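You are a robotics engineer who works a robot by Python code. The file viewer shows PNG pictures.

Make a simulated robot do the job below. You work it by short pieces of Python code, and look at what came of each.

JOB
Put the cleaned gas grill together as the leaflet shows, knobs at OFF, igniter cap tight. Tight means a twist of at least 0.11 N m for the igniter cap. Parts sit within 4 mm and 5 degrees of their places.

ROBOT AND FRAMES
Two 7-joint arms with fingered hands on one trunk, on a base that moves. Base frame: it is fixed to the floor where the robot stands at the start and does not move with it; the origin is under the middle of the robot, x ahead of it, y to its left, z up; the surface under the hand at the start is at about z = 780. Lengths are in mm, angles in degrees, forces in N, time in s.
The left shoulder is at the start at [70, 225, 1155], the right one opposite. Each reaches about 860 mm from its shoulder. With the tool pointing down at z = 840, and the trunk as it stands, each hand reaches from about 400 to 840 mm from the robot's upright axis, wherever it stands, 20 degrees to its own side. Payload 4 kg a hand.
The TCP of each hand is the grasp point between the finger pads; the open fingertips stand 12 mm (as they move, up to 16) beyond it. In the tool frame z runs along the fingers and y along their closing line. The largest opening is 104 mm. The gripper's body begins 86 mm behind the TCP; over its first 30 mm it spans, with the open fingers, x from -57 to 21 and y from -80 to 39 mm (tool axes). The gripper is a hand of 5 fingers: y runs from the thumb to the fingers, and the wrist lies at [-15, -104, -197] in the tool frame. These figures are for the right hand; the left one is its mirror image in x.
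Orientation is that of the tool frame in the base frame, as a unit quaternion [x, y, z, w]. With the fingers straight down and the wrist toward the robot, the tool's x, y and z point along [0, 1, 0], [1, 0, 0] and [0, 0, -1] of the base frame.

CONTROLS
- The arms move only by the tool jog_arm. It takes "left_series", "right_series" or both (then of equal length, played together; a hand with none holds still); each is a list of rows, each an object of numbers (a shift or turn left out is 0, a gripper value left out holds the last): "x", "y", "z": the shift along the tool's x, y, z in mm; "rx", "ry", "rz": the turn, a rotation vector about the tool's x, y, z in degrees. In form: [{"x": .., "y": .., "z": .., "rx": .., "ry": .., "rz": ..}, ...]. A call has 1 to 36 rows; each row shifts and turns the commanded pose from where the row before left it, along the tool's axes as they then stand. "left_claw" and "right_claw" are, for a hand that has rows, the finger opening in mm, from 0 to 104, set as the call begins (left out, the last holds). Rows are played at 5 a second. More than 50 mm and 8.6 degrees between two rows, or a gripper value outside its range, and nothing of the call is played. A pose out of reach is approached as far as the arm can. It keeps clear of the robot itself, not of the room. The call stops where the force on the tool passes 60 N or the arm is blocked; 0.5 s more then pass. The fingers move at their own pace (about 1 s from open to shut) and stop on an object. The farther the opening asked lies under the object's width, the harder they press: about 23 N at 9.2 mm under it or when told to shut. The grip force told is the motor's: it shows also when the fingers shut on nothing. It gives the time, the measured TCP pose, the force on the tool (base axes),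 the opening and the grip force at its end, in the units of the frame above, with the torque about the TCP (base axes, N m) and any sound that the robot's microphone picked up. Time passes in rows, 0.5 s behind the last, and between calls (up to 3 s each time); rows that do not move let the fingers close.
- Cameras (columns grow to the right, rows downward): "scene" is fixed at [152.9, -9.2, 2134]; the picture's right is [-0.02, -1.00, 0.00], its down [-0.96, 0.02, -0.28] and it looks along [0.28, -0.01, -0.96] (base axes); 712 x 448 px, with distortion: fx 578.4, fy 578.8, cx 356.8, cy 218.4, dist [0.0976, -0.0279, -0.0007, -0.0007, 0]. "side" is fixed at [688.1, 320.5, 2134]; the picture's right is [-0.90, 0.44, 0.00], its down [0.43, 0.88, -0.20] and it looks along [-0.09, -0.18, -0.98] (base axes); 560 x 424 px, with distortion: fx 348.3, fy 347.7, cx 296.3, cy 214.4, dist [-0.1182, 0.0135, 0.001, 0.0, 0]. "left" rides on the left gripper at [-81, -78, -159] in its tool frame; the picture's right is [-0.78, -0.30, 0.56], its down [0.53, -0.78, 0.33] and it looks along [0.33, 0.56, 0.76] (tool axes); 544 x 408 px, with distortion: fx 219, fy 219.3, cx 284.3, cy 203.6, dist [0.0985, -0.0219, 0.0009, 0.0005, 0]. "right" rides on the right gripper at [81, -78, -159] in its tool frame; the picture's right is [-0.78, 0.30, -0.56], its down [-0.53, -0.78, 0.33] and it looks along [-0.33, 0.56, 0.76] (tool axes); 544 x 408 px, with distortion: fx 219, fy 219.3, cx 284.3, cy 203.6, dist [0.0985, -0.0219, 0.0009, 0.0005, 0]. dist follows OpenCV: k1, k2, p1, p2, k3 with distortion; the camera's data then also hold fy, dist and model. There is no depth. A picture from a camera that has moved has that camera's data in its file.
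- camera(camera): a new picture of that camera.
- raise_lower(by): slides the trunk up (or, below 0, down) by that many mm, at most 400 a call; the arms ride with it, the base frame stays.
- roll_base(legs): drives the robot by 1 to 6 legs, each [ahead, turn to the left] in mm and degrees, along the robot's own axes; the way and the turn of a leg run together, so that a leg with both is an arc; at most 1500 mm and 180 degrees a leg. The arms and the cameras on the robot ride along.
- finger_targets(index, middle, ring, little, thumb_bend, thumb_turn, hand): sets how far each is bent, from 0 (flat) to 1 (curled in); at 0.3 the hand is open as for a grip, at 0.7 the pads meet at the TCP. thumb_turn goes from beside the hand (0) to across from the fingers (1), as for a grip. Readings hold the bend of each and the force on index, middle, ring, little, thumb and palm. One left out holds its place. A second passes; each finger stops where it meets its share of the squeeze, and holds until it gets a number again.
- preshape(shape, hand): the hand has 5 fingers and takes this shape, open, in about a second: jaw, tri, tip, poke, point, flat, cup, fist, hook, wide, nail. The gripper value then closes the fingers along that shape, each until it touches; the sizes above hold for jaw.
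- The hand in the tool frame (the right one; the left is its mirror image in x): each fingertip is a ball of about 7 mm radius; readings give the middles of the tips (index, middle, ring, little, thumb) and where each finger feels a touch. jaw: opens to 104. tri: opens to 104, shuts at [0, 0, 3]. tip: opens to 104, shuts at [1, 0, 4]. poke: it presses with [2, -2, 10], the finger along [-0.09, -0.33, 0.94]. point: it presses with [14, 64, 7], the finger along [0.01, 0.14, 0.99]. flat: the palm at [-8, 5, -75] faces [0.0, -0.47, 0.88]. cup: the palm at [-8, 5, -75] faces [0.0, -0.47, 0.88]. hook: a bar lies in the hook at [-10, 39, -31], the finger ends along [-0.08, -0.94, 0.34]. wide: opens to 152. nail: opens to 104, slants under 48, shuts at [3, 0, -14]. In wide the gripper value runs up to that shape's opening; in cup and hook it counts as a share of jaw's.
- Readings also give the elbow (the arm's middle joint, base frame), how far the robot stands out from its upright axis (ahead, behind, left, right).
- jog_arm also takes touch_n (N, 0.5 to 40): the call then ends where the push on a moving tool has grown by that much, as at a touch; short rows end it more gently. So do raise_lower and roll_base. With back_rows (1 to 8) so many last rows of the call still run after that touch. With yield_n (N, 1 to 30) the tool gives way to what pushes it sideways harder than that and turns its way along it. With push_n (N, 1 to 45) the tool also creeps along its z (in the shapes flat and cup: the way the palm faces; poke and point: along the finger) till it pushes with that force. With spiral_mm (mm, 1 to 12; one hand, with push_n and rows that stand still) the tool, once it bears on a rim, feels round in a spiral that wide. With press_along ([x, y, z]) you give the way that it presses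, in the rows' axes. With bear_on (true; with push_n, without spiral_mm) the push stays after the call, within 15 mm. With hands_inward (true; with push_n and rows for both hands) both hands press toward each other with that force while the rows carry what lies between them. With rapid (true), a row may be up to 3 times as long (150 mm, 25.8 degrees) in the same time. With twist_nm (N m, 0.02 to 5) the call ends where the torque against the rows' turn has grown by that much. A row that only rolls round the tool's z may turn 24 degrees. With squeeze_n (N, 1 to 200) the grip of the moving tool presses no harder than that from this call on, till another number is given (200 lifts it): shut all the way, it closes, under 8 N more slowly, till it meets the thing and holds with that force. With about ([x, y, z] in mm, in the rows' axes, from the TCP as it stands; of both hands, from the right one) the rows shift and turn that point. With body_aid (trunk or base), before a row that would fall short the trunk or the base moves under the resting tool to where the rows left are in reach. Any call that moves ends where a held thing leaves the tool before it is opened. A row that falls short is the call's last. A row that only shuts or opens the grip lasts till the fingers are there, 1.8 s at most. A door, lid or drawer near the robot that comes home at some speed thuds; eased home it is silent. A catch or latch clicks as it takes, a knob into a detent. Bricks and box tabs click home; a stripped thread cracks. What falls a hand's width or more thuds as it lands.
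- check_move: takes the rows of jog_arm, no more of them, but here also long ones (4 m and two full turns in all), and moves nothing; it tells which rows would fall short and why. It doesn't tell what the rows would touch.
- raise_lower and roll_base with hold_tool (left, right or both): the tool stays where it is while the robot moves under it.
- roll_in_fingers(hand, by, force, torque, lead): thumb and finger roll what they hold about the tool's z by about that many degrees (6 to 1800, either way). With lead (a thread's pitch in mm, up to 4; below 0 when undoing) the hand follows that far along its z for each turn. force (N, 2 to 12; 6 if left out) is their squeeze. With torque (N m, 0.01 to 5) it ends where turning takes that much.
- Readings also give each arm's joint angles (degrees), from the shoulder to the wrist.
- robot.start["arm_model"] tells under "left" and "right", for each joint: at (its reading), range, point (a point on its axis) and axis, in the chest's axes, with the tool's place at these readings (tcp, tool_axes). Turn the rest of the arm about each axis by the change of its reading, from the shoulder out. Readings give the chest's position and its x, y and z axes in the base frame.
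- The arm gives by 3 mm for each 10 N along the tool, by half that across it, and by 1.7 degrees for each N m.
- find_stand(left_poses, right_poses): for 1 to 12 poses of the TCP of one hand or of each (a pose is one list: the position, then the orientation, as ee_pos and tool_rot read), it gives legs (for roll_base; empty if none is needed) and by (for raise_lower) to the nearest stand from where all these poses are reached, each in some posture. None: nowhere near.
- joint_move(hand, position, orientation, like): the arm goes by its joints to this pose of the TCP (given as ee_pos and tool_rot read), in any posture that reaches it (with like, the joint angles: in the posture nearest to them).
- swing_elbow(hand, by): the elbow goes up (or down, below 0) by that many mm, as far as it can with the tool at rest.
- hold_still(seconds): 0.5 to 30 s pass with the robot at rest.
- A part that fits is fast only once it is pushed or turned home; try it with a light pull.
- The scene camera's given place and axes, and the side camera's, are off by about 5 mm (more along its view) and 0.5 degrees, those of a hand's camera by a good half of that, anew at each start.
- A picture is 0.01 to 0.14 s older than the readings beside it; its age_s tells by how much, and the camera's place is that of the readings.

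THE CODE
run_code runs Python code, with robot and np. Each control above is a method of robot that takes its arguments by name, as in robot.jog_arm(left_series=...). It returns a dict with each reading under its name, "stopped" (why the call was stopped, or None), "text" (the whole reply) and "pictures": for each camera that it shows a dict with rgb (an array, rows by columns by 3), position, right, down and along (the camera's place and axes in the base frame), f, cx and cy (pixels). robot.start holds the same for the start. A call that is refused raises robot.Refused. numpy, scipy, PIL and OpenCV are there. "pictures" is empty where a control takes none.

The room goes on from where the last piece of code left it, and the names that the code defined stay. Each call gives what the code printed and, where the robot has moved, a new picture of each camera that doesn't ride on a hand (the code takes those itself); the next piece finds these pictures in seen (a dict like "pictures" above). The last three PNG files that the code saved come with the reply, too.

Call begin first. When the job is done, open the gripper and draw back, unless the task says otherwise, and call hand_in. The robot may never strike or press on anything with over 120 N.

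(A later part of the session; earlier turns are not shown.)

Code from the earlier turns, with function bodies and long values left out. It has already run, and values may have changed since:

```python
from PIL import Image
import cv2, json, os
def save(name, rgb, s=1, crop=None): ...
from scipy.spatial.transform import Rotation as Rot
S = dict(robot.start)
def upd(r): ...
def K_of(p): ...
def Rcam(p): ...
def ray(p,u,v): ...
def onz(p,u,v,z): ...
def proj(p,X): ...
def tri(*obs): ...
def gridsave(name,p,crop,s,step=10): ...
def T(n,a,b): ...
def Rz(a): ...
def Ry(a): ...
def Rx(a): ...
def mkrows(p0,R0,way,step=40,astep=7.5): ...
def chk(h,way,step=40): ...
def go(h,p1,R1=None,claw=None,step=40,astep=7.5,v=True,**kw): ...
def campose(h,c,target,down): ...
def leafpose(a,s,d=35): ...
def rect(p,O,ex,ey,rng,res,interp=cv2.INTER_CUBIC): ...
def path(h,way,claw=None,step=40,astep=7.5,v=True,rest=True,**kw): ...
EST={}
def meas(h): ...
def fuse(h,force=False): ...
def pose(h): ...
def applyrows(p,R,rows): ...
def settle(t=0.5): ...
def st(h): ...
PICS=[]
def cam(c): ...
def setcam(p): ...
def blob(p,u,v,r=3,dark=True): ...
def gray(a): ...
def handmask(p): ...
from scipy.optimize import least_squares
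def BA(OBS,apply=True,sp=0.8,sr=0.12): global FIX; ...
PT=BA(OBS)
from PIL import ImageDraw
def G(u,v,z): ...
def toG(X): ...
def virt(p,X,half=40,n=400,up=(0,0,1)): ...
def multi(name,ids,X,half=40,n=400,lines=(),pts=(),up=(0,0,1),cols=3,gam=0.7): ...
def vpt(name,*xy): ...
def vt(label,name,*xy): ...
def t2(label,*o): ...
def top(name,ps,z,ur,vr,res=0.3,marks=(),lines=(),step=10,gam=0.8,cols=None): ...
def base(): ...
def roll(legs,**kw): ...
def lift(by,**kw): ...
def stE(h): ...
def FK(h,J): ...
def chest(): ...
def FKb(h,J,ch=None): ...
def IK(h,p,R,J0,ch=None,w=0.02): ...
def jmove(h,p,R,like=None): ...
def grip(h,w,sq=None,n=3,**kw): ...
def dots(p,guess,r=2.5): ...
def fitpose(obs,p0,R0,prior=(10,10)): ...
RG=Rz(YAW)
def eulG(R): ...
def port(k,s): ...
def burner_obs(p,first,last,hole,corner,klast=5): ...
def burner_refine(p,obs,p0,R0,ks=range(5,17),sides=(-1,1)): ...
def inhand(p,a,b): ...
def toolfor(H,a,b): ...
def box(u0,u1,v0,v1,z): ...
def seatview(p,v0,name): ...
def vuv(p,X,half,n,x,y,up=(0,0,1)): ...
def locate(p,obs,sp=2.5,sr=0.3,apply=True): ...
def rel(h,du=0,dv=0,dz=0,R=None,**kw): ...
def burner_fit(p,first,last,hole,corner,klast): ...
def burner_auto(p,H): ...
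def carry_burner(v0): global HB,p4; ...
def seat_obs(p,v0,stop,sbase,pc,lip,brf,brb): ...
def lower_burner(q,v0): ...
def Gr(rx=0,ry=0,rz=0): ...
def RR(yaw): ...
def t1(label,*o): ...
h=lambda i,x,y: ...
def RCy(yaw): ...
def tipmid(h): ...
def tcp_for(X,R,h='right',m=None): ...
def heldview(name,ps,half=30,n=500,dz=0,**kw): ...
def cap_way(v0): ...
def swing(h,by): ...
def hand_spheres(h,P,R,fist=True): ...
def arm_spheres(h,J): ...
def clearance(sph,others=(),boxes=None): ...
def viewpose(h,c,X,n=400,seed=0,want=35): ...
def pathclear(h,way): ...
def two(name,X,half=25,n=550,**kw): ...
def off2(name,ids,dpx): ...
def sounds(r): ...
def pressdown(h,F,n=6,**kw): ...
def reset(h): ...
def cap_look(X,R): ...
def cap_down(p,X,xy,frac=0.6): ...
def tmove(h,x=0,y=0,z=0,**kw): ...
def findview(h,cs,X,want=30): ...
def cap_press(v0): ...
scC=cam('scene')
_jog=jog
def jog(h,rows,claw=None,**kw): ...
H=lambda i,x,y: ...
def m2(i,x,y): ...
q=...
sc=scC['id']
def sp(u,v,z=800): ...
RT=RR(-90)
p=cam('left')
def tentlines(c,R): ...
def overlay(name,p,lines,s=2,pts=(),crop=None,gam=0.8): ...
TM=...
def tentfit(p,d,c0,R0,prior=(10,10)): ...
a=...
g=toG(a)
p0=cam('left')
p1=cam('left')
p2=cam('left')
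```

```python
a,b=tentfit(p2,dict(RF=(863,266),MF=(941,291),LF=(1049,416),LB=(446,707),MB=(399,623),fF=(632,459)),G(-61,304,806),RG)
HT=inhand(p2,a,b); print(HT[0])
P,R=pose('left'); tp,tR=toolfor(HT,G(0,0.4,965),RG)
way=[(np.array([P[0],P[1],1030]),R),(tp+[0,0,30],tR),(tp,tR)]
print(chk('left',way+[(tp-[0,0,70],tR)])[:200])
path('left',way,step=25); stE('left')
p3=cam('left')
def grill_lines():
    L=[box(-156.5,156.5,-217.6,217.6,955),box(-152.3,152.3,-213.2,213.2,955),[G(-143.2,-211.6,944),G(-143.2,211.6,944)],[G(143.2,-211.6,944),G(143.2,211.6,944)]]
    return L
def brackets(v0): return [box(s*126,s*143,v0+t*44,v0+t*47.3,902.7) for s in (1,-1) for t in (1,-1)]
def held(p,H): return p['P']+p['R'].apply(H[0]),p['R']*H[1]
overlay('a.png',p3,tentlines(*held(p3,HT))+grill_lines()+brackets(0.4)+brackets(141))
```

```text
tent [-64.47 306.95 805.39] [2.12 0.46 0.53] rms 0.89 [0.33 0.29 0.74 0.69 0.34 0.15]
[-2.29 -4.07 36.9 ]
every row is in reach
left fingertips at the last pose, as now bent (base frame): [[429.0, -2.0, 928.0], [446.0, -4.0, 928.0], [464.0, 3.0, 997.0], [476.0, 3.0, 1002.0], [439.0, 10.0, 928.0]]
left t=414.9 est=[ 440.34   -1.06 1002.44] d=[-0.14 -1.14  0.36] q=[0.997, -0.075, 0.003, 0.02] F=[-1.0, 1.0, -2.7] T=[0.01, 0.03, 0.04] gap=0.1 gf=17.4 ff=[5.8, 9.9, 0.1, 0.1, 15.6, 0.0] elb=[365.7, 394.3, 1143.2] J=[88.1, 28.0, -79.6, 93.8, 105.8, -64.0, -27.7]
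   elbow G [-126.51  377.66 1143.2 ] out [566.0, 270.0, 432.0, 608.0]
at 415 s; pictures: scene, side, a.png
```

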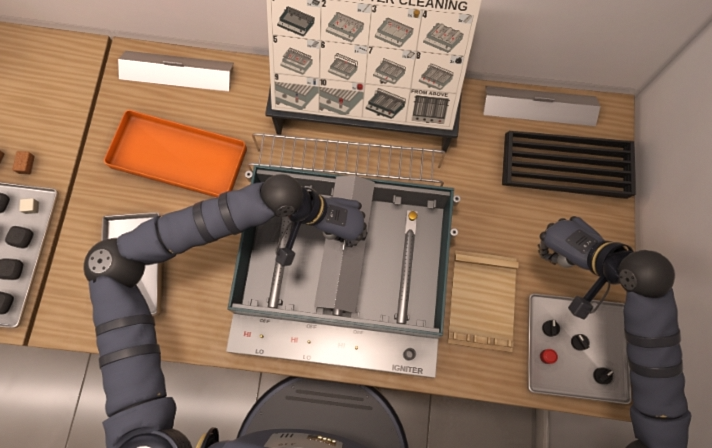

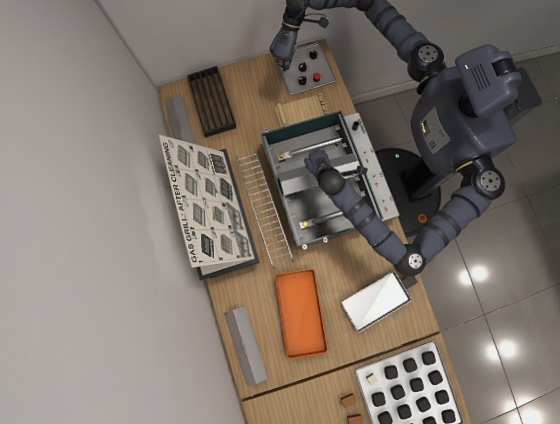

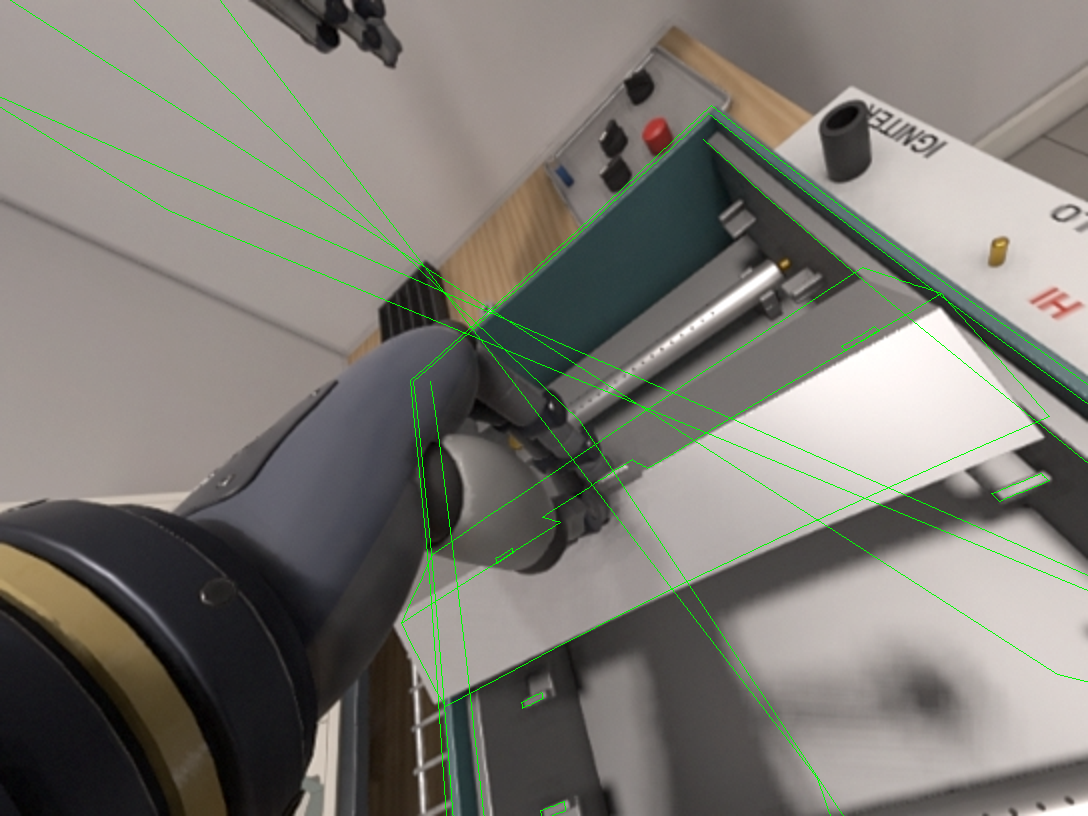

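```python
def overlay(name,p,lines,s=2,pts=(),crop=None,gam=0.8):
    a=(255*(np.asarray(p['rgb'])/255.)**gam).astype(np.uint8); im=Image.fromarray(a); im=im.resize((im.width*s,im.height*s),Image.BICUBIC); d=ImageDraw.Draw(im)
    for L in lines:
        for i in range(len(L)-1):
            Q=np.linspace(L[i],L[i+1],25); Xc=(Q-p['position'])@Rcam(p); ok=(Xc[:,2]>0)&((Xc[:,0]**2+Xc[:,1]**2)<2.6*Xc[:,2]**2)
            uv=(proj(p,Q)+.5)*s
            for k in range(24):
                if ok[k] and ok[k+1]: d.line([tuple(uv[k]),tuple(uv[k+1])],fill=(0,255,0))
    for X in pts: u,v=(proj(p,X)[0]+.5)*s; d.line([(u-5,v),(u+5,v)],fill=(255,0,255)); d.line([(u,v-5),(u,v+5)],fill=(255,0,255))
    if crop: im=im.crop(tuple(c*s for c in crop))
    im.save(name)
a,b=tentfit(p3,dict(RF=(859,278),MF=(939,307),LF=(1046,436),LB=(441,702),MB=(393,622),fF=(629,463)),*held(p3,HT)); HT=inhand(p3,a,b)
tp,tR=toolfor(HT,G(0,0.4,950),RG); go('left',tp,tR,step=8,touch_n=4)
p4=cam('left'); overlay('a.png',p4,brackets(0.4)+brackets(141)+grill_lines()[2:],pts=[held(p4,HT)[0]+held(p4,HT)[1].apply(m) for m in TM.values()])
```

```text
tent [  3.06  -0.25 964.51] [ 0.53 -0.39 -1.24] rms 1.85 [0.45 0.57 1.29 1.07 0.66 0.28]
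left t=418.6 est=[437.48   1.03 988.58] d=[-0.48  1.27  1.02] q=[0.998, -0.063, 0.001, 0.021] F=[-0.2, 0.0, -3.1] T=[-0.03, 0.0, 0.01] gap=0.1 gf=18.0 ff=[6.9, 8.8, 0.1, 0.1, 15.6, 0.0] elb=[362.0, 402.2, 1142.1] J=[87.1, 29.3, -81.2, 95.9, 104.2, -61.3, -26.0]
at 419 s; pictures: scene, side, a.png
```

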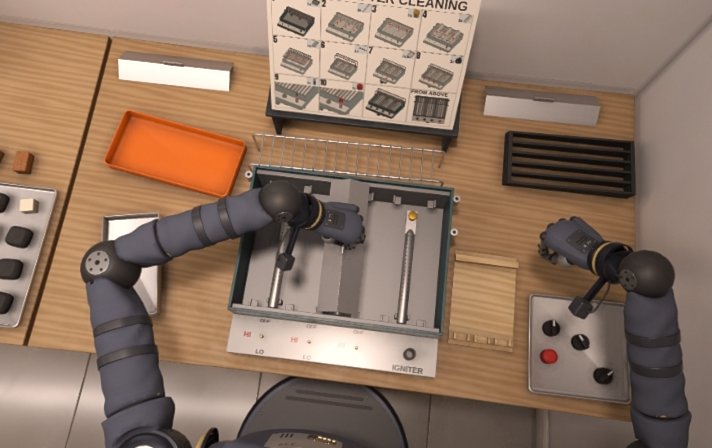

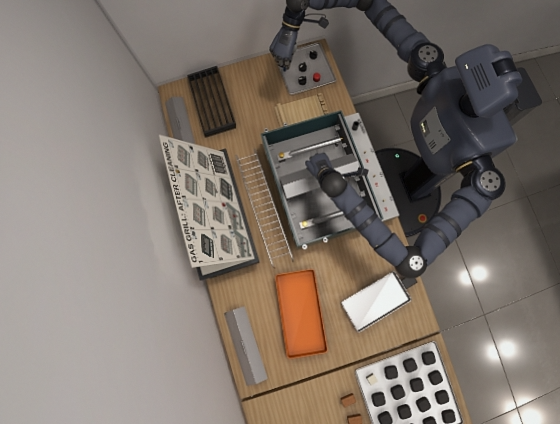

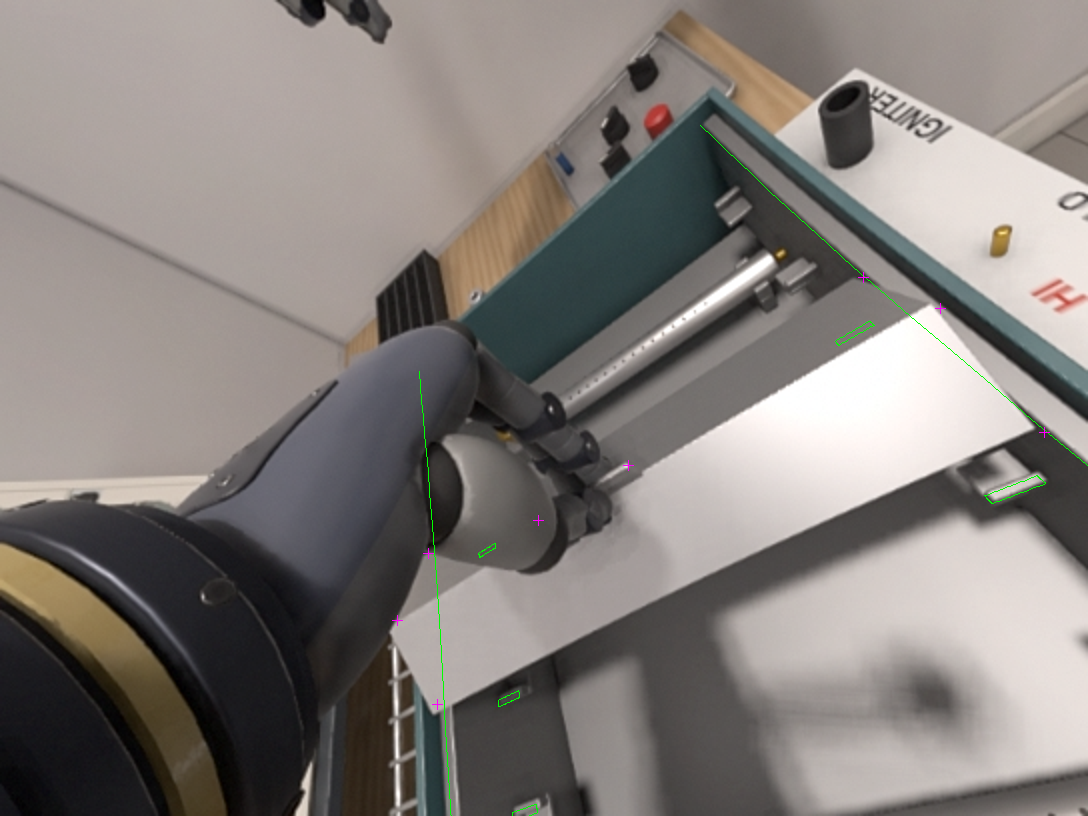

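```python
from scipy.ndimage import map_coordinates
def hmask(p):
    m=np.full(p['rgb'].shape[:2],255,np.uint8)
    if p['cam']=='left': cv2.fillPoly(m,[np.array([(0,240),(85,248),(170,180),(222,156),(300,195),(312,228),(312,265),(275,295),(215,285),(165,360),(160,408),(0,408)])],0)
    if p['cam']=='right': cv2.fillPoly(m,[np.array([(544,250),(505,255),(415,185),(348,156),(272,195),(260,228),(260,270),(300,300),(370,288),(432,375),(432,408),(544,408)])],0)
    return m>0
def edge_obs(p,segs,rad=4,step=5,thr=3.0):
    "segs: list of (A,B,tag) in base; returns (seg index, t, u, v, normal, strength)"
    img=cv2.GaussianBlur(np.sqrt(np.asarray(p['rgb']).astype(np.float32)/255)*255,(0,0),0.6); M=hmask(p); out=[]; ss=np.arange(-rad-1,rad+1.01,0.25)
    for k,(A,B) in enumerate(segs):
        n=max(3,int(np.linalg.norm(B-A)/step))
        for t in (np.arange(n)+.5)/n:
            X=A+(B-A)*t; Xc=(X-p['position'])@Rcam(p)
            if Xc[2]<=0 or Xc[0]**2+Xc[1]**2>2.6*Xc[2]**2: continue
            q,q2=proj(p,[X,X+(B-A)*1e-3]); d=(q2-q)/np.linalg.norm(q2-q); nn=np.array([-d[1],d[0]]); Hh,W=M.shape
            if not(rad+2<q[0]<W-rad-3 and rad+2<q[1]<Hh-rad-3) or not M[int(q[1]),int(q[0])]: continue
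            pr=np.mean([[map_coordinates(img[...,c],[q[1]+nn[1]*ss+d[1]*e,q[0]+nn[0]*ss+d[0]*e],order=1) for c in range(3)] for e in(-1,0,1)],0)
            g=np.sqrt(((pr[:,4:]-pr[:,:-4])**2).mean(0)); sg=ss[2:-2]; gw=g*np.exp(-.5*(sg/(rad*0.9))**2); j=int(np.argmax(gw))
            while 0<j<len(g)-1 and (g[j+1]>g[j] or g[j-1]>g[j]): j+=1 if g[j+1]>g[j] else -1
            if g[j]<thr or j in(0,len(g)-1): continue
            w=slice(max(j-3,0),j+4); ww=np.clip(g[w]-0.5*g[j],0,None); s0=(sg[w]*ww).sum()/ww.sum(); out.append((k,t,q+nn*s0,nn,g[j]))
    return out
def edgefit(pics,msegs,c0,R0,prior=(8,5),rads=(6,4,2.5),v=True):
    if isinstance(pics,dict): pics=[pics]
    c,R=c0,R0; ms=np.array(msegs,float)
    for rad in rads:
        ob=[(p,edge_obs(p,[(c+R.apply(a),c+R.apply(b)) for a,b in ms],rad)) for p in pics]; ob=[(p,o) for p,o in ob if len(o)]
        data=[(p,np.array([ms[k,0]+(ms[k,1]-ms[k,0])*t for k,t,*_ in o]),np.array([q[2] for q in o]),np.array([q[3] for q in o])) for p,o in ob]
        def f(x):
            Rr=Rot.from_rotvec(np.radians(x[3:]))*R0
            return np.r_[np.concatenate([((proj(p,c0+x[:3]+Rr.apply(m))-q)*n).sum(1)/0.7 for p,m,q,n in data]),x[:3]/prior[0],x[3:]/prior[1]]
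        s=least_squares(f,np.r_[c-c0,np.degrees((R*R0.inv()).as_rotvec())],loss='cauchy'); c=c0+s.x[:3]; R=Rot.from_rotvec(np.radians(s.x[3:]))*R0
    if v:
        res=s.fun[:-6]*0.7; ks=np.concatenate([[q[0] for q in o] for p,o in ob])
        print('fit',toG(c),eulG(R),'n',len(res),'med',round(float(np.median(abs(res))),2),'sd',np.sqrt(np.diag(np.linalg.inv(s.jac.T@s.jac))),{int(k):(int((ks==k).sum()),round(float(np.median(res[ks==k])),1)) for k in set(ks)})
    return c,R
def tent_segs(side):
    s=side; return [((140,41*s,1),(-140,41*s,1)),((-140,41*s,1),(-140,0,25)),((140,41*s,1),(140,0,25)),((-140,0,25),(-30,0,25)),((140,0,25),(40,0,25)),((-140,-41*s,1),(-30,-41*s,1)),((-140,-41*s,1),(-140,0,25))]
# check on the resting tent first
edgefit(PICS[96],tent_segs(1),G(-61,302.8,781.5),RG); edgefit(PICS[93],tent_segs(1),G(-61,300,783),RG)
edgefit(p2,tent_segs(1),G(-64.5,307,805.4),RG*Rx(2)); edgefit(p3,tent_segs(1),G(3,0,964.5),RG*Rz(-1))
a,b=edgefit(p4,tent_segs(1),*held(p4,HT)); HT=inhand(p4,a,b)
overlay('a.png',p4,tentlines(a,b))
```

```text
fit [-60.7  303.74 783.2 ] [ 1.7   1.27 -0.34] n 137 med 0.21 sd [0.23 0.12 0.36 0.31 0.22 0.08] {0: (56, -0.1), 1: (9, 0.3), 2: (9, -0.7), 3: (22, -0.2), 4: (10, 0.7), 5: (22, -0.0), 6: (9, -0.0)}
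fit [-57.4  300.91 790.6 ] [ 1.86  0.3  -0.19] n 131 med 0.04 sd [0.42 0.19 0.73 0.43 0.55 0.16] {0: (54, -0.0), 1: (8, 0.1), 2: (3, -0.1), 3: (22, -0.0), 4: (13, 0.0), 5: (22, 0.0), 6: (9, 0.1)}
fit [-62.31 308.57 808.76] [4.41 2.11 0.11] n 136 med 0.24 sd [0.23 0.12 0.31 0.3  0.19 0.08] {0: (55, -0.2), 1: (9, 0.3), 2: (9, -0.8), 3: (21, -0.1), 4: (11, 1.1), 5: (22, -0.1), 6: (9, -0.0)}
fit [  5.05   1.36 970.2 ] [ 1.76 -0.59 -1.58] n 129 med 0.08 sd [0.23 0.12 0.35 0.26 0.22 0.08] {0: (55, -0.0), 1: (9, 0.3), 2: (5, -1.0), 3: (22, -0.0), 4: (9, 0.2), 5: (21, 0.0), 6: (8, 0.2)}
fit [ -0.42   3.18 956.2 ] [ 1.35 -0.97  1.34] n 126 med 0.12 sd [0.39 0.13 0.32 0.27 0.22 0.08] {0: (56, -0.0), 1: (3, 0.5), 2: (8, -1.6), 3: (21, -0.0), 4: (9, 0.3), 5: (22, -0.0), 6: (7, -0.0)}
at 419 s; pictures: a.png
```

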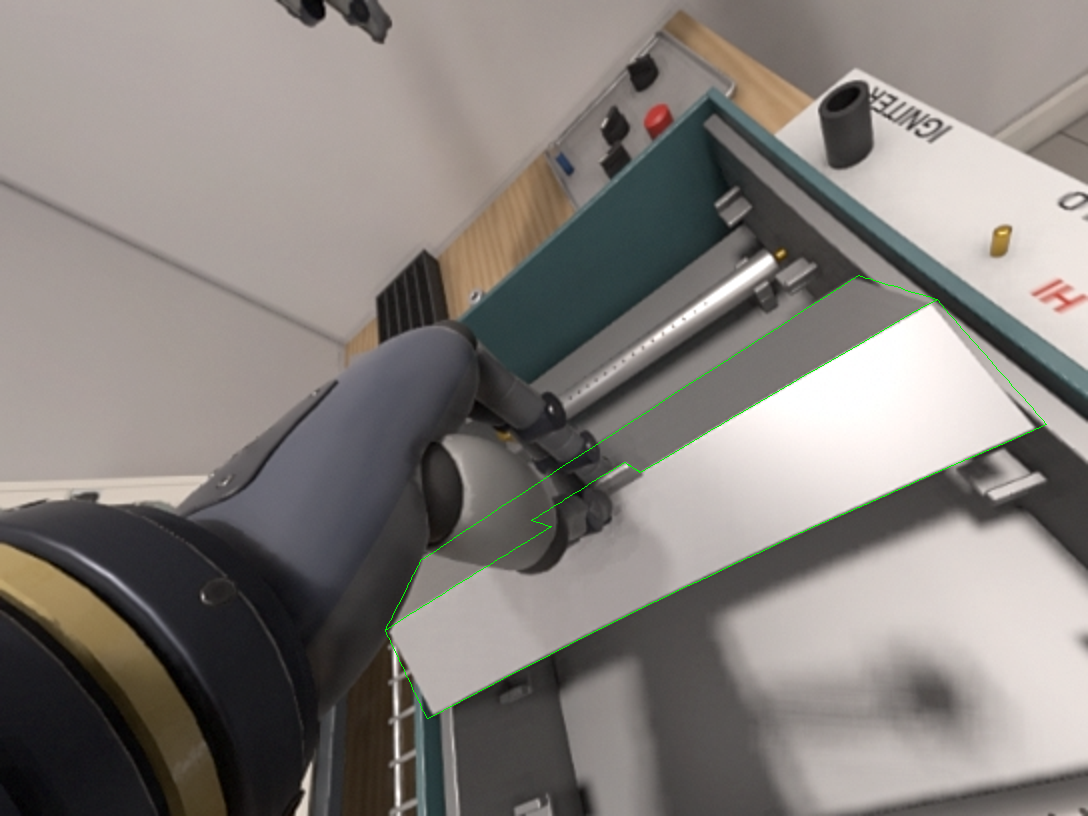

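```python
def tent_segs(side,w=41,hr=25,zn=1,L=140):
    s=side; return [((L,w*s,zn),(-L,w*s,zn)),((-L,w*s,zn),(-L,0,hr)),((L,w*s,zn),(L,0,hr)),((-L,0,hr),(-30,0,hr)),((L,0,hr),(40,0,hr)),((-L,-w*s,1),(-30,-w*s,1)),((-L,-w*s,1),(-L,0,hr))]
for p,c0 in ((PICS[96],G(-60.7,303.7,783)),(PICS[97],G(-60.7,303.7,783))):
    c,R=edgefit(p,tent_segs(1),c0,RG,v=False); ms=np.array(tent_segs(1),float)
    o=edge_obs(p,[(c+R.apply(a),c+R.apply(b)) for a,b in ms],3)
    def f(x):
        m=np.array(tent_segs(1,*x[4:7]),float); X=np.array([m[k,0]+(m[k,1]-m[k,0])*t for k,t,*_ in o])
        return ((proj(p,c+x[:3]+(RG*Rz(x[3])).apply(X))-np.array([q[2] for q in o]))*np.array([q[3] for q in o])).sum(1)
    s=least_squares(f,[0,0,0,0,41,25,1],loss='cauchy',f_scale=.5); print(toG(c+s.x[:3]),s.x[3:],np.median(abs(s.fun)))
```

```text
[-61.75 302.41 779.6 ] [-0.09 41.68 28.13  1.22] 0.06571726780144427
[-61.95 301.83 780.92] [-0.08 41.64 27.87  1.07] 0.07131240161020014
at 419 s; pictures: none, as the robot has not moved
```

```python
def TS(side): return tent_segs(side,41.65,28,1.1)
def tentlines(c,R):
    m=[(140,41.65,1),(140,0,28),(140,-41.65,1),(-140,-41.65,1),(-140,0,28),(-140,41.65,1),(140,41.65,1)]
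    return [[c+R.apply(q) for q in L] for L in (m,[(140,0,28),(25,0,28),(25,0,41),(-25,0,41),(-25,0,28),(-140,0,28)])]
a,b=edgefit(p4,TS(1),a-[0,0,4],b); HT=inhand(p4,a,b)
ob=[(G(-133.6+0,46.2,902.7),*m2(0,1016,488),0.8),(G(-197.9,-48.4,909.4),*m2(0,1004,230),1),(G(-156.5,-217.6,955),*m2(0,713,87),.8),(G(-143.2,-211.6,944),*m2(0,704,125),1),(G(60,-226.3,955),*m2(0,476,295),.7),(G(134.4,95.3,903),*m2(0,527,810),1.5),(G(-133.6,-185.7,902.7),*m2(0,728,196),1),(G(-133.6,-94.5,902.7),*m2(0,801,277),1)]
q=locate(p4,ob); a,b=held(q,HT); print(toG(a),eulG(b))
```

```text
fit [ -0.76   1.24 951.46] [-0.53 -1.63  1.52] n 129 med 0.08 sd [0.4  0.12 0.26 0.25 0.19 0.07] {0: (56, 0.0), 1: (4, -0.7), 2: (8, 0.0), 3: (22, -0.0), 4: (9, -0.2), 5: (22, 0.0), 6: (8, -1.1)}
shift G [2.12 0.97 0.88] rot [-0.15 -0.    0.14] sd [0.65 0.63 0.95 0.26 0.23 0.14] res [[0.3, -0.0], [0.1, 0.8], [-0.2, 0.0], [-0.2, -1.0], [-0.5, 0.3], [0.1, -1.0], [-0.2, 1.5], [-0.0, -0.6]]
[  1.35   2.11 952.34] [-0.68 -1.62  1.66]
at 419 s; pictures: none, as the robot has not moved
```

```python
SH={'left':q['P']-p4['P']}
def place_rel(h,H,a,b,shift,**kw):
    tp,tR=toolfor(H,a-shift,b); return go(h,tp,tR,**kw)
place_rel('left',HT,G(0,0.4,950),RG,SH['left'],step=8,v=False)
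r=place_rel('left',HT,G(0,0.4,912),RG,SH['left'],step=4,touch_n=4)
p5=cam('left'); a,b=edgefit(p5,TS(1),*held(p5,HT)); overlay('a.png',p5,brackets(0.4)+brackets(141),pts=[a+b.apply(m) for m in ((140,41.65,1),(-140,41.65,1))])
```

```text
STOPPED stopped in row 10 (left hand): the force on the tool changed by as much as was asked; the commanded pose now lies on the row's line, as far along as the tool got
left t=424.9 est=[436.7   -0.88 956.67] d=[ 0.4  -1.22 -0.17] q=[0.997, -0.073, -0.015, 0.017] F=[1.6, -0.7, -2.0] T=[-0.02, 0.02, 0.01] gap=0.1 gf=18.1 ff=[8.4, 7.7, 0.0, 0.0, 15.7, 0.0] elb=[364.2, 396.5, 1122.4] J=[83.4, 28.0, -81.8, 93.6, 103.8, -61.0, -29.1]
   err [ 0.1  -0.15 -8.47]
fit [  4.54   2.92 916.83] [5.48 7.87 2.24] n 114 med 0.05 sd [0.62 0.16 0.38 0.24 0.22 0.1 ] {0: (56, -0.0), 2: (2, -0.4), 3: (22, 0.0), 4: (12, 0.1), 5: (21, 0.0), 6: (1, -0.2)}
at 425 s; pictures: scene, side, a.png
```

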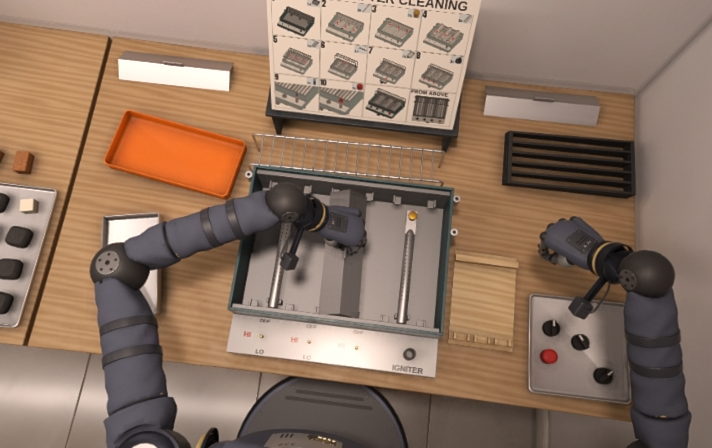

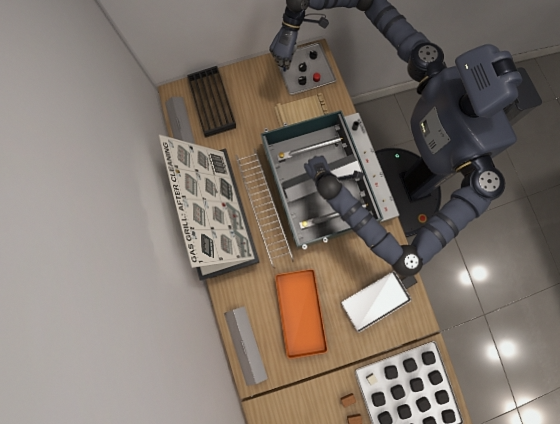

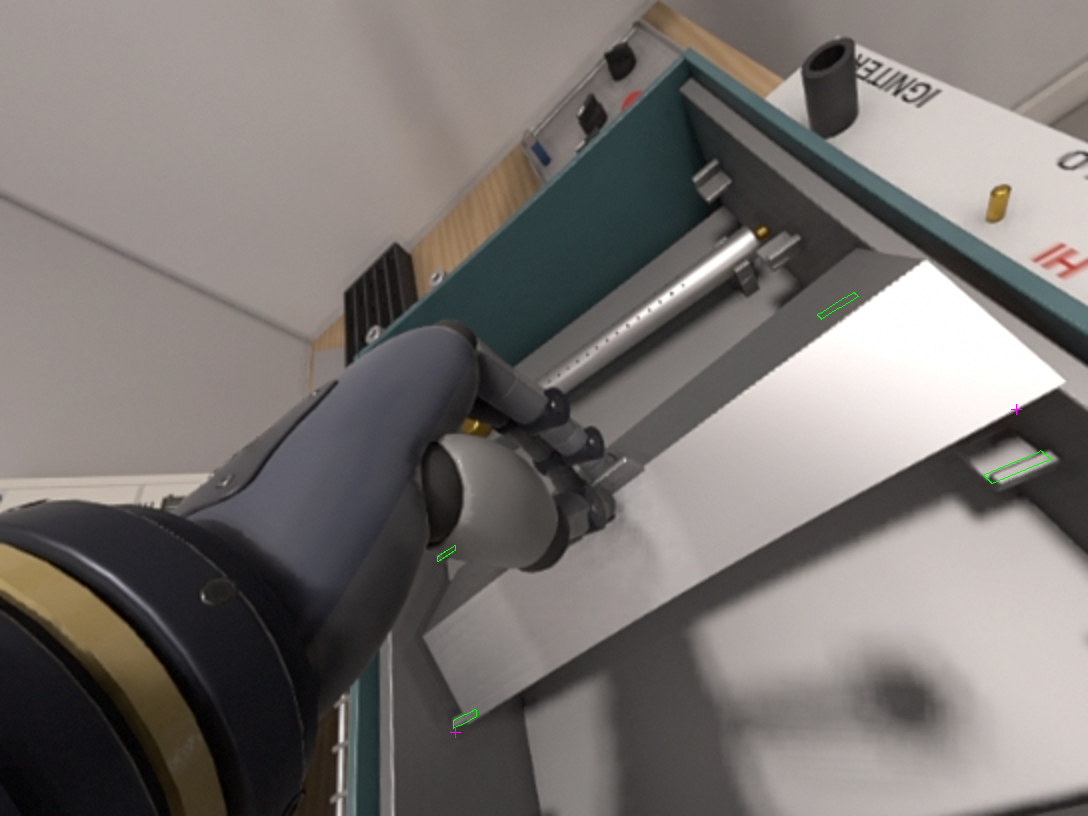

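```python
TM=dict(RF=(-140,-41.65,1),MF=(-140,0,28),LF=(-140,41.65,1),RB=(140,-41.65,1),MB=(140,0,28),LB=(140,41.65,1),fF=(-25,0,41),fB=(25,0,41))
ob=[(G(-133.6+0,46.2,902.7),*m2(0,1024,471),0.8),(G(-197.9,-48.4,909.4),*m2(0,1002,189),1),(G(-156.5,-217.6,955),*m2(0,690,49),.8),(G(-143.2,-211.6,944),*m2(0,680,90),1),(G(60,-226.3,955),*m2(0,436,277),.7),(G(134.2,-226.3,955),*m2(0,373,333),.7),(G(-133.6,-185.7,902.7),*m2(0,705,171),1),(G(-133.6,-94.5,902.7),*m2(0,784,248),1)]
q=locate(p5,ob); PICS[p5['id']]=q
a,b=tentfit(q,dict(RF=(862,250),MF=(926,260),LF=(1066,382),LB=(467,718),MB=(424,636),fF=(626,457)),a,b)
a,b=edgefit(q,TS(1),a,b,rads=(3,2.5))
for k in ('RF','LF','LB','RB'): print(k,toG(a+b.apply(TM[k])))
overlay('a.png',q,tentlines(a,b)+grill_lines(),s=4,crop=(380,100,544,260))
overlay('b.png',q,tentlines(a,b)+grill_lines()+brackets(0.4),s=5,crop=(170,280,300,408))
sc_=cam('scene'); top('c.png',[sc_],935,(-175,175),(-90,90),0.35)
```

```text
shift G [ 2.53 -0.69  0.32] rot [-0.12  0.14  0.37] sd [0.66 0.51 1.1  0.28 0.24 0.16] res [[0.2, -0.5], [0.1, 1.4], [-0.8, -0.8], [-0.3, -1.1], [0.1, -0.0], [0.2, 0.2], [0.3, 0.9], [-0.3, 0.7]]
tent [ -5.65   0.99 917.62] [6.18 7.81 2.38] rms 1.29 [0.35 0.54 0.54 0.79 0.31 0.31]
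fit [ -5.31   1.68 918.96] [5.36 7.9  2.64] n 139 med 0.05 sd [0.17 0.11 0.21 0.22 0.14 0.08] {0: (56, -0.0), 1: (9, -0.0), 2: (9, -0.0), 3: (22, -0.0), 4: (12, 0.1), 5: (22, 0.0), 6: (9, -0.2)}
RF [-142.31  -46.24  935.34]
LF [-145.06   36.65  943.05]
LB [131.98  49.42 904.56]
RB [134.73 -33.48 896.85]
at 427 s; pictures: a.png, b.png, c.png
```

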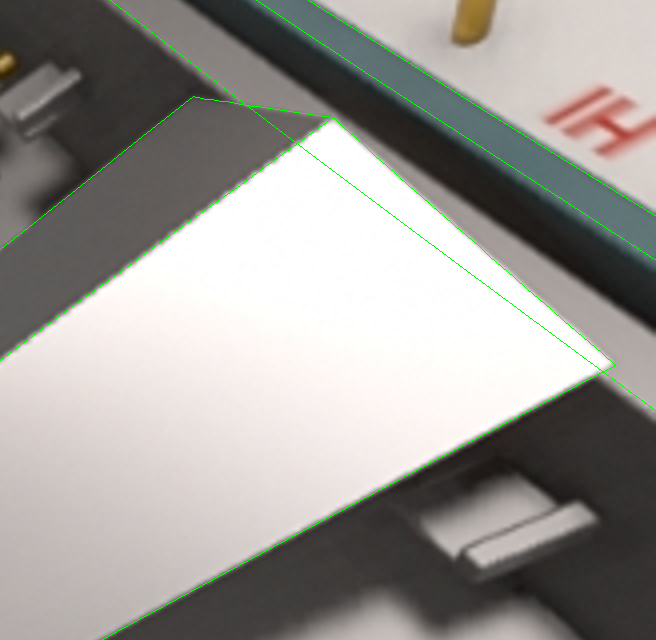

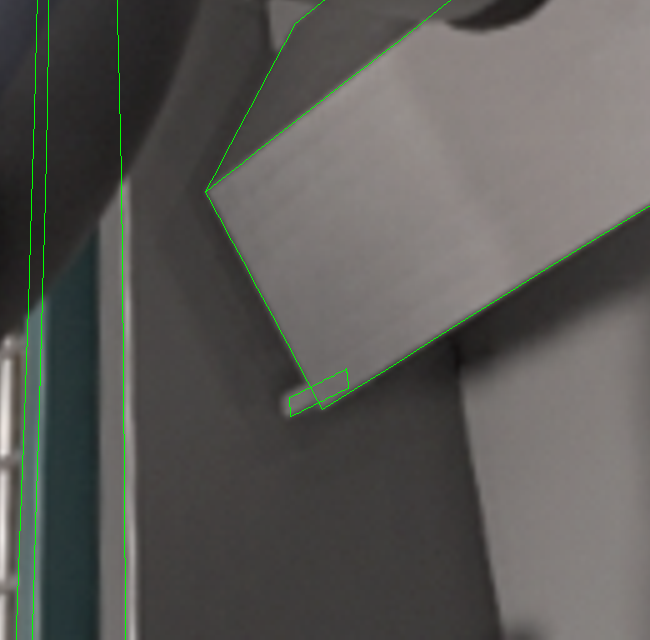

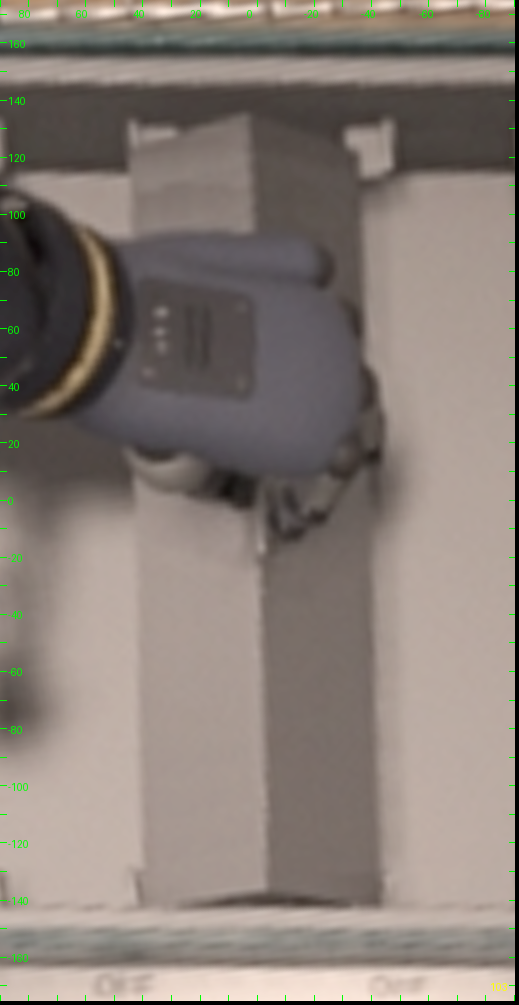

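```python
HT=inhand(q,a,b); SH['left']=q['P']-p5['P']
rel('left',0,0,7,step=4,v=False)
p6=cam('left'); a,b=edgefit(p6,TS(1),*held(p6,HT)); HT=inhand(p6,a,b)
e=eulG(b)
place_rel('left',HT,G(-1.3,0.4,toG(a)[2]+SH['left'][2]),RG*Rot.from_euler('xyz',[2,e[1],0],degrees=True),SH['left'],step=3,touch_n=4)
p6=cam('left'); a,b=edgefit(p6,TS(1),*held(p6,HT)); HT=inhand(p6,a,b)
for k in ('RF','LF','LB','RB','MB'): print(k,toG(a+SH['left']+b.apply(TM[k])))
overlay('a.png',p6,tentlines(a,b)+[[x-SH['left'] for x in L] for L in grill_lines()+brackets(0.4)],s=4,crop=(380,100,544,260))
```

```text
fit [ -6.3    0.75 925.74] [ 1.61  6.28 -0.92] n 128 med 0.09 sd [0.24 0.1  0.23 0.23 0.15 0.07] {0: (56, 0.0), 1: (4, -1.1), 2: (9, 0.1), 3: (22, 0.0), 4: (11, -0.2), 5: (22, 0.1), 6: (4, 0.5)}
left t=431.7 est=[439.85  -1.09 962.49] d=[-0.05  0.59 -0.59] q=[0.997, -0.069, -0.015, 0.014] F=[0.6, 0.0, -2.1] T=[-0.01, 0.01, 0.0] gap=0.1 gf=17.9 ff=[9.0, 7.1, 0.0, 0.1, 16.0, 0.1] elb=[361.2, 394.2, 1124.2] J=[84.1, 27.7, -81.6, 93.1, 103.9, -61.8, -28.4]
fit [ -2.44   0.98 924.45] [ 0.35  8.05 -4.86] n 130 med 0.06 sd [0.15 0.09 0.22 0.22 0.13 0.07] {0: (54, 0.0), 1: (8, -0.2), 2: (9, 0.0), 3: (21, 0.0), 4: (8, 0.1), 5: (21, 0.0), 6: (9, -0.1)}
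RF [-141.46  -29.5   945.1 ]
LF [-134.33   53.5   945.61]
LB [141.92  30.02 906.4 ]
RB [134.79 -52.97 905.9 ]
MB [142.11 -11.96 932.88]
at 432 s; pictures: scene, side, a.png
```

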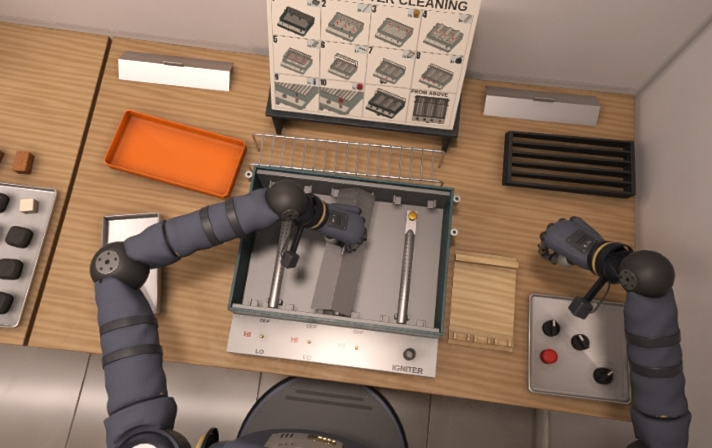

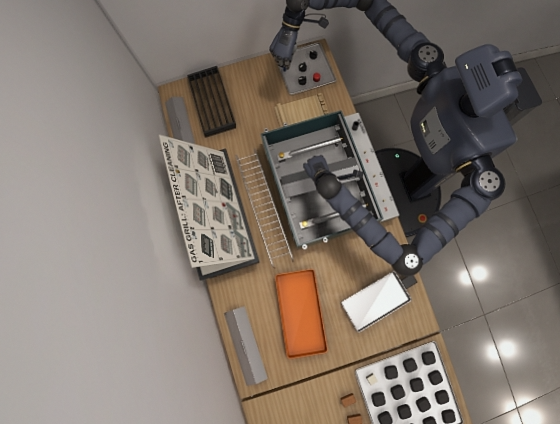

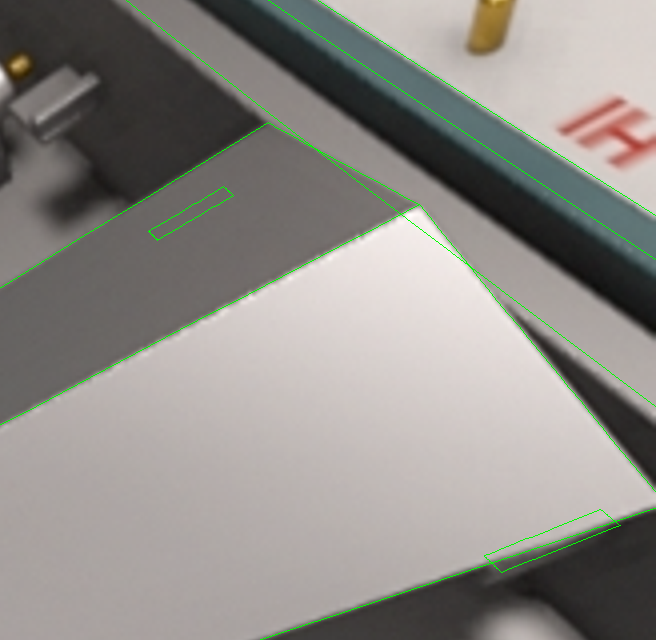

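```python
def tent_now(h,show=True,rads=(8,5,3,2.5)):
    global HT
    p=cam(h); a,b=edgefit(p,TS(1 if h=='left' else -1),*held(p,HT),rads=rads); HT=inhand(p,a,b)
    print({k:np.round(toG(a+SH[h]+b.apply(TM[k])),1).tolist() for k in ('RF','LF','LB','RB','MB')})
    if show: overlay('a.png',p,tentlines(a,b)+[[x-SH[h] for x in L] for L in grill_lines()[2:]+brackets(0.4)+brackets(141)+brackets(-140.1)])
    return p,a+SH[h],b
rel('left',-0.7,0,12,step=4)
p6,a,b=tent_now('left')
```

```text
left t=435.6 est=[439.19  -1.   974.34] d=[ 0.11 -0.   -0.34] q=[0.997, -0.068, -0.015, 0.014] F=[-0.2, 0.0, -3.3] T=[-0.04, 0.0, 0.02] gap=0.1 gf=18.2 ff=[11.1, 5.2, 0.0, 0.1, 16.3, 0.1] elb=[362.0, 393.6, 1129.7] J=[85.1, 27.8, -80.8, 93.5, 104.5, -62.8, -27.5]
fit [  0.57   9.99 948.11] [19.81 12.7  -4.16] n 54 med 1.06 sd [0.46 0.48 0.89 0.94 0.34 0.33] {0: (17, -0.2), 1: (7, 0.1), 2: (6, -0.1), 3: (9, 0.4), 4: (5, 1.1), 5: (8, 0.5), 6: (2, -0.3)}
{'RF': [-138.9, -20.0, 966.4], 'LF': [-127.0, 57.7, 993.9], 'LB': [145.4, 37.9, 932.3], 'RB': [133.6, -39.8, 904.8], 'MB': [144.4, -10.5, 943.3]}
at 436 s; pictures: scene, side, a.png
```

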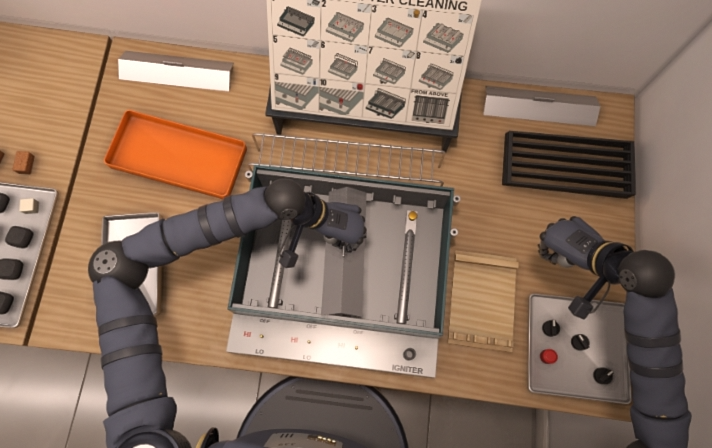

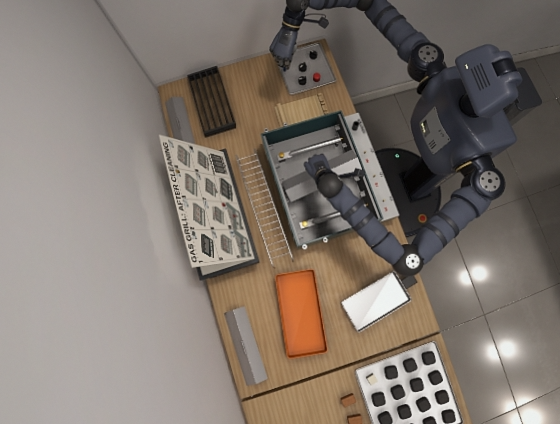

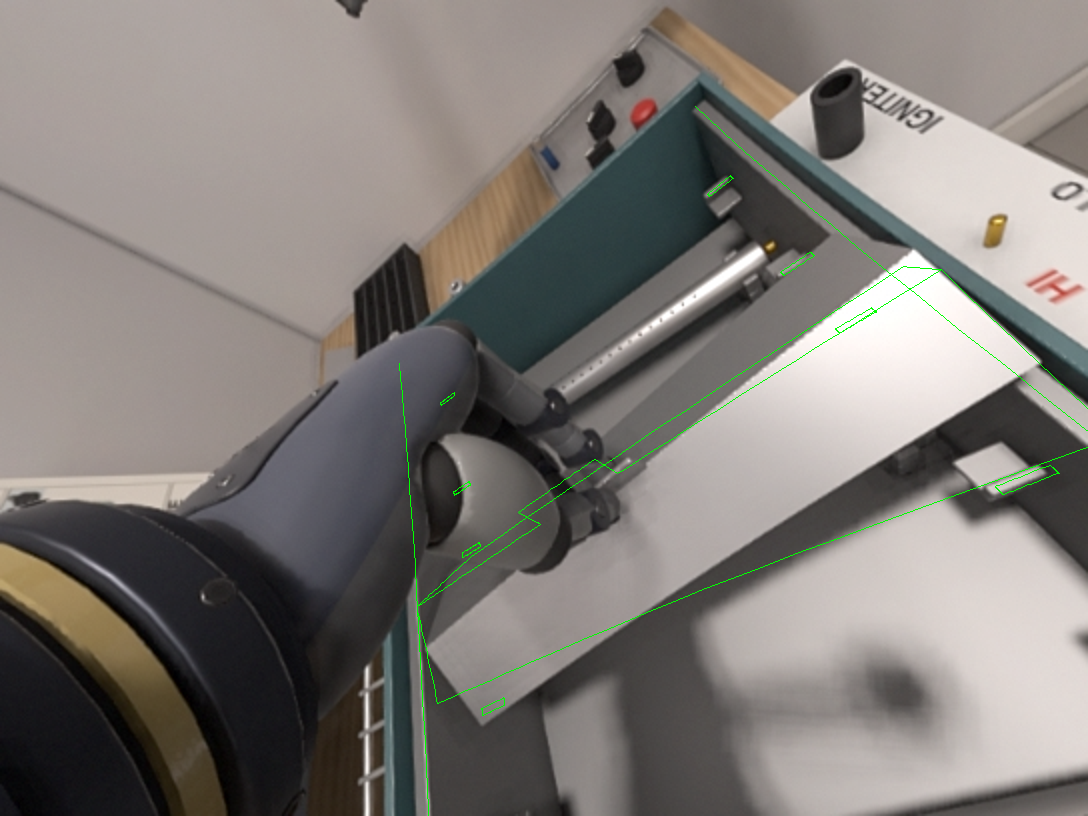

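```python
def edge_score(p,ms,c,R):
    o=edge_obs(p,[(c+R.apply(a),c+R.apply(b)) for a,b in np.array(ms,float)],2,step=10)
    return sum(min(q[4],15) for q in o)
def tent_track(p,h):
    c0,R0=held(p,HT); piv=c0+R0.apply([0,0,34]); ms=TS(1 if h=='left' else -1); L=[]
    for yw in range(-12,13,2):
        for pt in (-4,0,4):
            R=Gr(rz=yw,ry=pt)*R0; c=piv-R.apply([0,0,34]); o=edge_obs(p,[(c+R.apply(a),c+R.apply(b)) for a,b in np.array(ms,float)],6,step=20); L.append((sum(min(q[4],25) for q in o),c,R))
    L.sort(key=lambda t:-t[0]); best=None
    for _,c,R in L[:4]:
        c,R=edgefit(p,ms,c,R,prior=(4,4),rads=(8,5,3),v=False); s=edge_score(p,ms,c,R)
        if best is None or s>best[0]: best=(s,c,R)
    return edgefit(p,ms,best[1],best[2],rads=(3,2.5))
a,b=tentfit(p6,dict(RF=(833,232),MF=(914,249),LF=(1041,360),LB=(482,725),MB=(427,649),fF=(628,459)),G(-2,0,935),RG*Ry(8)*Rz(4)); HT=inhand(p6,a,b)
for k in range(4):
    p=cam('left'); a,b=tent_track(p,'left'); print(S['t'],S['left_finger forces'],S['left_fingertips'][0],S['left_fingertips'][1],S['left_fingertips'][4]); HT=inhand(p,a,b); settle(0.7)
```

```text
tent [ -6.13  -0.84 935.36] [-2.06  7.73  5.85] rms 0.63 [0.34 0.31 0.63 0.65 0.31 0.17]
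fit [ -9.99  -0.75 938.47] [-2.22 10.58 10.85] n 40 med 0.39 sd [0.54 0.48 0.71 0.53 0.47 0.45] {0: (4, 1.5), 1: (9, 0.0), 2: (1, -0.0), 3: (5, -0.1), 4: (2, 0.5), 5: (14, -0.1), 6: (5, 1.8)}
435.6 [11.1, 5.2, 0.0, 0.1, 16.3, 0.1] [-9.9, 0.2, 2.9] [13.6, 0.3, 2.5] [-3.6, -10.5, 3.9]
fit [ -7.01   0.16 941.17] [-5.17 12.47  1.45] n 50 med 1.05 sd [0.89 0.76 1.26 0.8  0.74 0.6 ] {0: (16, 0.1), 1: (6, 0.4), 2: (6, -0.5), 3: (4, -1.2), 4: (1, -1.1), 5: (10, -0.0), 6: (7, 0.5)}
440.1 [7.7, 7.4, 0.0, 0.0, 15.1, 0.0] [-8.0, -0.1, 2.2] [6.8, 2.4, 3.7] [1.5, -11.1, 3.5]
fit [ -6.37   0.54 937.24] [-0.13  3.38  4.09] n 128 med 0.21 sd [0.33 0.11 0.27 0.26 0.2  0.09] {0: (55, 0.1), 1: (6, -0.3), 2: (9, 0.2), 3: (21, 0.0), 4: (12, -0.5), 5: (21, 0.2), 6: (4, 0.3)}
442.4 [9.0, 6.4, 0.0, 0.1, 15.5, 0.0] [-7.5, 2.3, 3.7] [10.2, 1.1, 2.2] [-0.8, -11.0, 2.7]
fit [ -2.21  -0.29 935.16] [-0.63  5.06  2.66] n 139 med 0.04 sd [0.18 0.1  0.22 0.22 0.15 0.07] {0: (56, -0.0), 1: (9, 0.2), 2: (9, -0.0), 3: (22, -0.0), 4: (13, 0.1), 5: (22, 0.0), 6: (8, -0.0)}
444.6 [9.7, 6.5, 0.0, 0.0, 16.5, 0.0] [-7.5, 2.3, 3.7] [11.5, 1.5, 2.8] [-0.1, -11.2, 3.9]
at 447 s; pictures: scene, side
```

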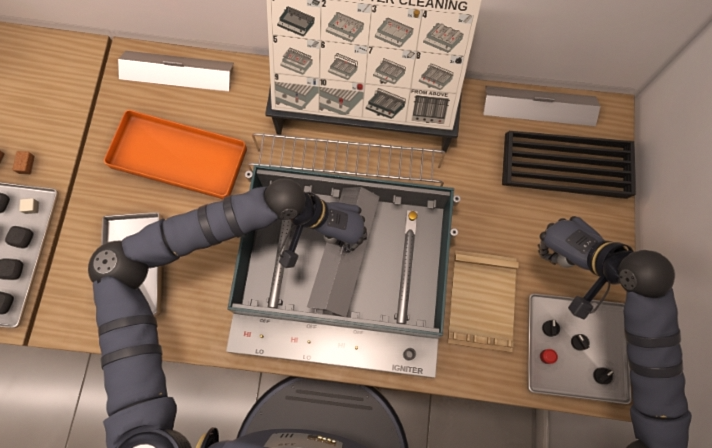

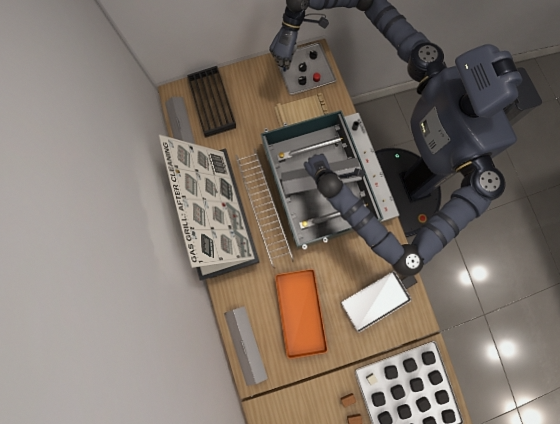

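```python
r=jog('left',[{'z':0}]*2,claw=0,squeeze_n=200); print(sounds(r))
W=[]
for k in range(6):
    settle(0.5); W.append(robot.camera(camera='left')['pictures']['left']['rgb']); t=S['left_fingertips']; print(S['t'],S['left_grip_force'],S['left_finger forces'],t[0],t[1],t[4],S['left_ft_force'])
save('a.png',np.vstack([np.hstack([w[80:400,160:] for w in W[:3]]),np.hstack([w[80:400,160:] for w in W[3:]])]))
```

```text
[]
449.9 23.3 [10.5, 10.8, 0.1, 0.0, 21.5, 0.0] [-11.5, -1.3, 3.2] [8.1, 2.9, 4.2] [1.1, -10.8, 3.1] [-0.2, 0.4, -2.1]
450.5 23.3 [10.6, 9.8, 0.0, 0.0, 20.5, 0.0] [-7.6, 0.6, 3.1] [8.1, 2.9, 4.2] [0.5, -10.2, 2.5] [0.5, 0.1, -3.2]
451.1 22.9 [10.9, 9.8, 0.0, 0.1, 20.6, 0.1] [-7.6, 0.6, 3.1] [8.1, 2.9, 4.2] [0.5, -10.2, 2.5] [0.3, -0.4, -2.9]
451.7 23.3 [10.8, 10.7, 0.1, 0.0, 21.5, 0.0] [-7.6, 0.6, 3.1] [7.5, 2.8, 3.4] [0.5, -10.2, 2.5] [-0.9, 0.2, -3.4]
452.3 22.6 [10.8, 10.7, 0.0, 0.0, 21.4, 0.1] [-7.6, 0.6, 3.1] [7.5, 2.8, 3.4] [0.5, -10.2, 2.5] [0.4, 0.2, -3.1]
452.9 22.7 [11.0, 10.2, 0.0, 0.1, 21.2, 0.0] [-7.6, 0.6, 3.1] [7.5, 2.8, 3.4] [0.5, -10.2, 2.5] [-0.1, -0.2, -3.2]
at 453 s; pictures: scene, side, a.png
```

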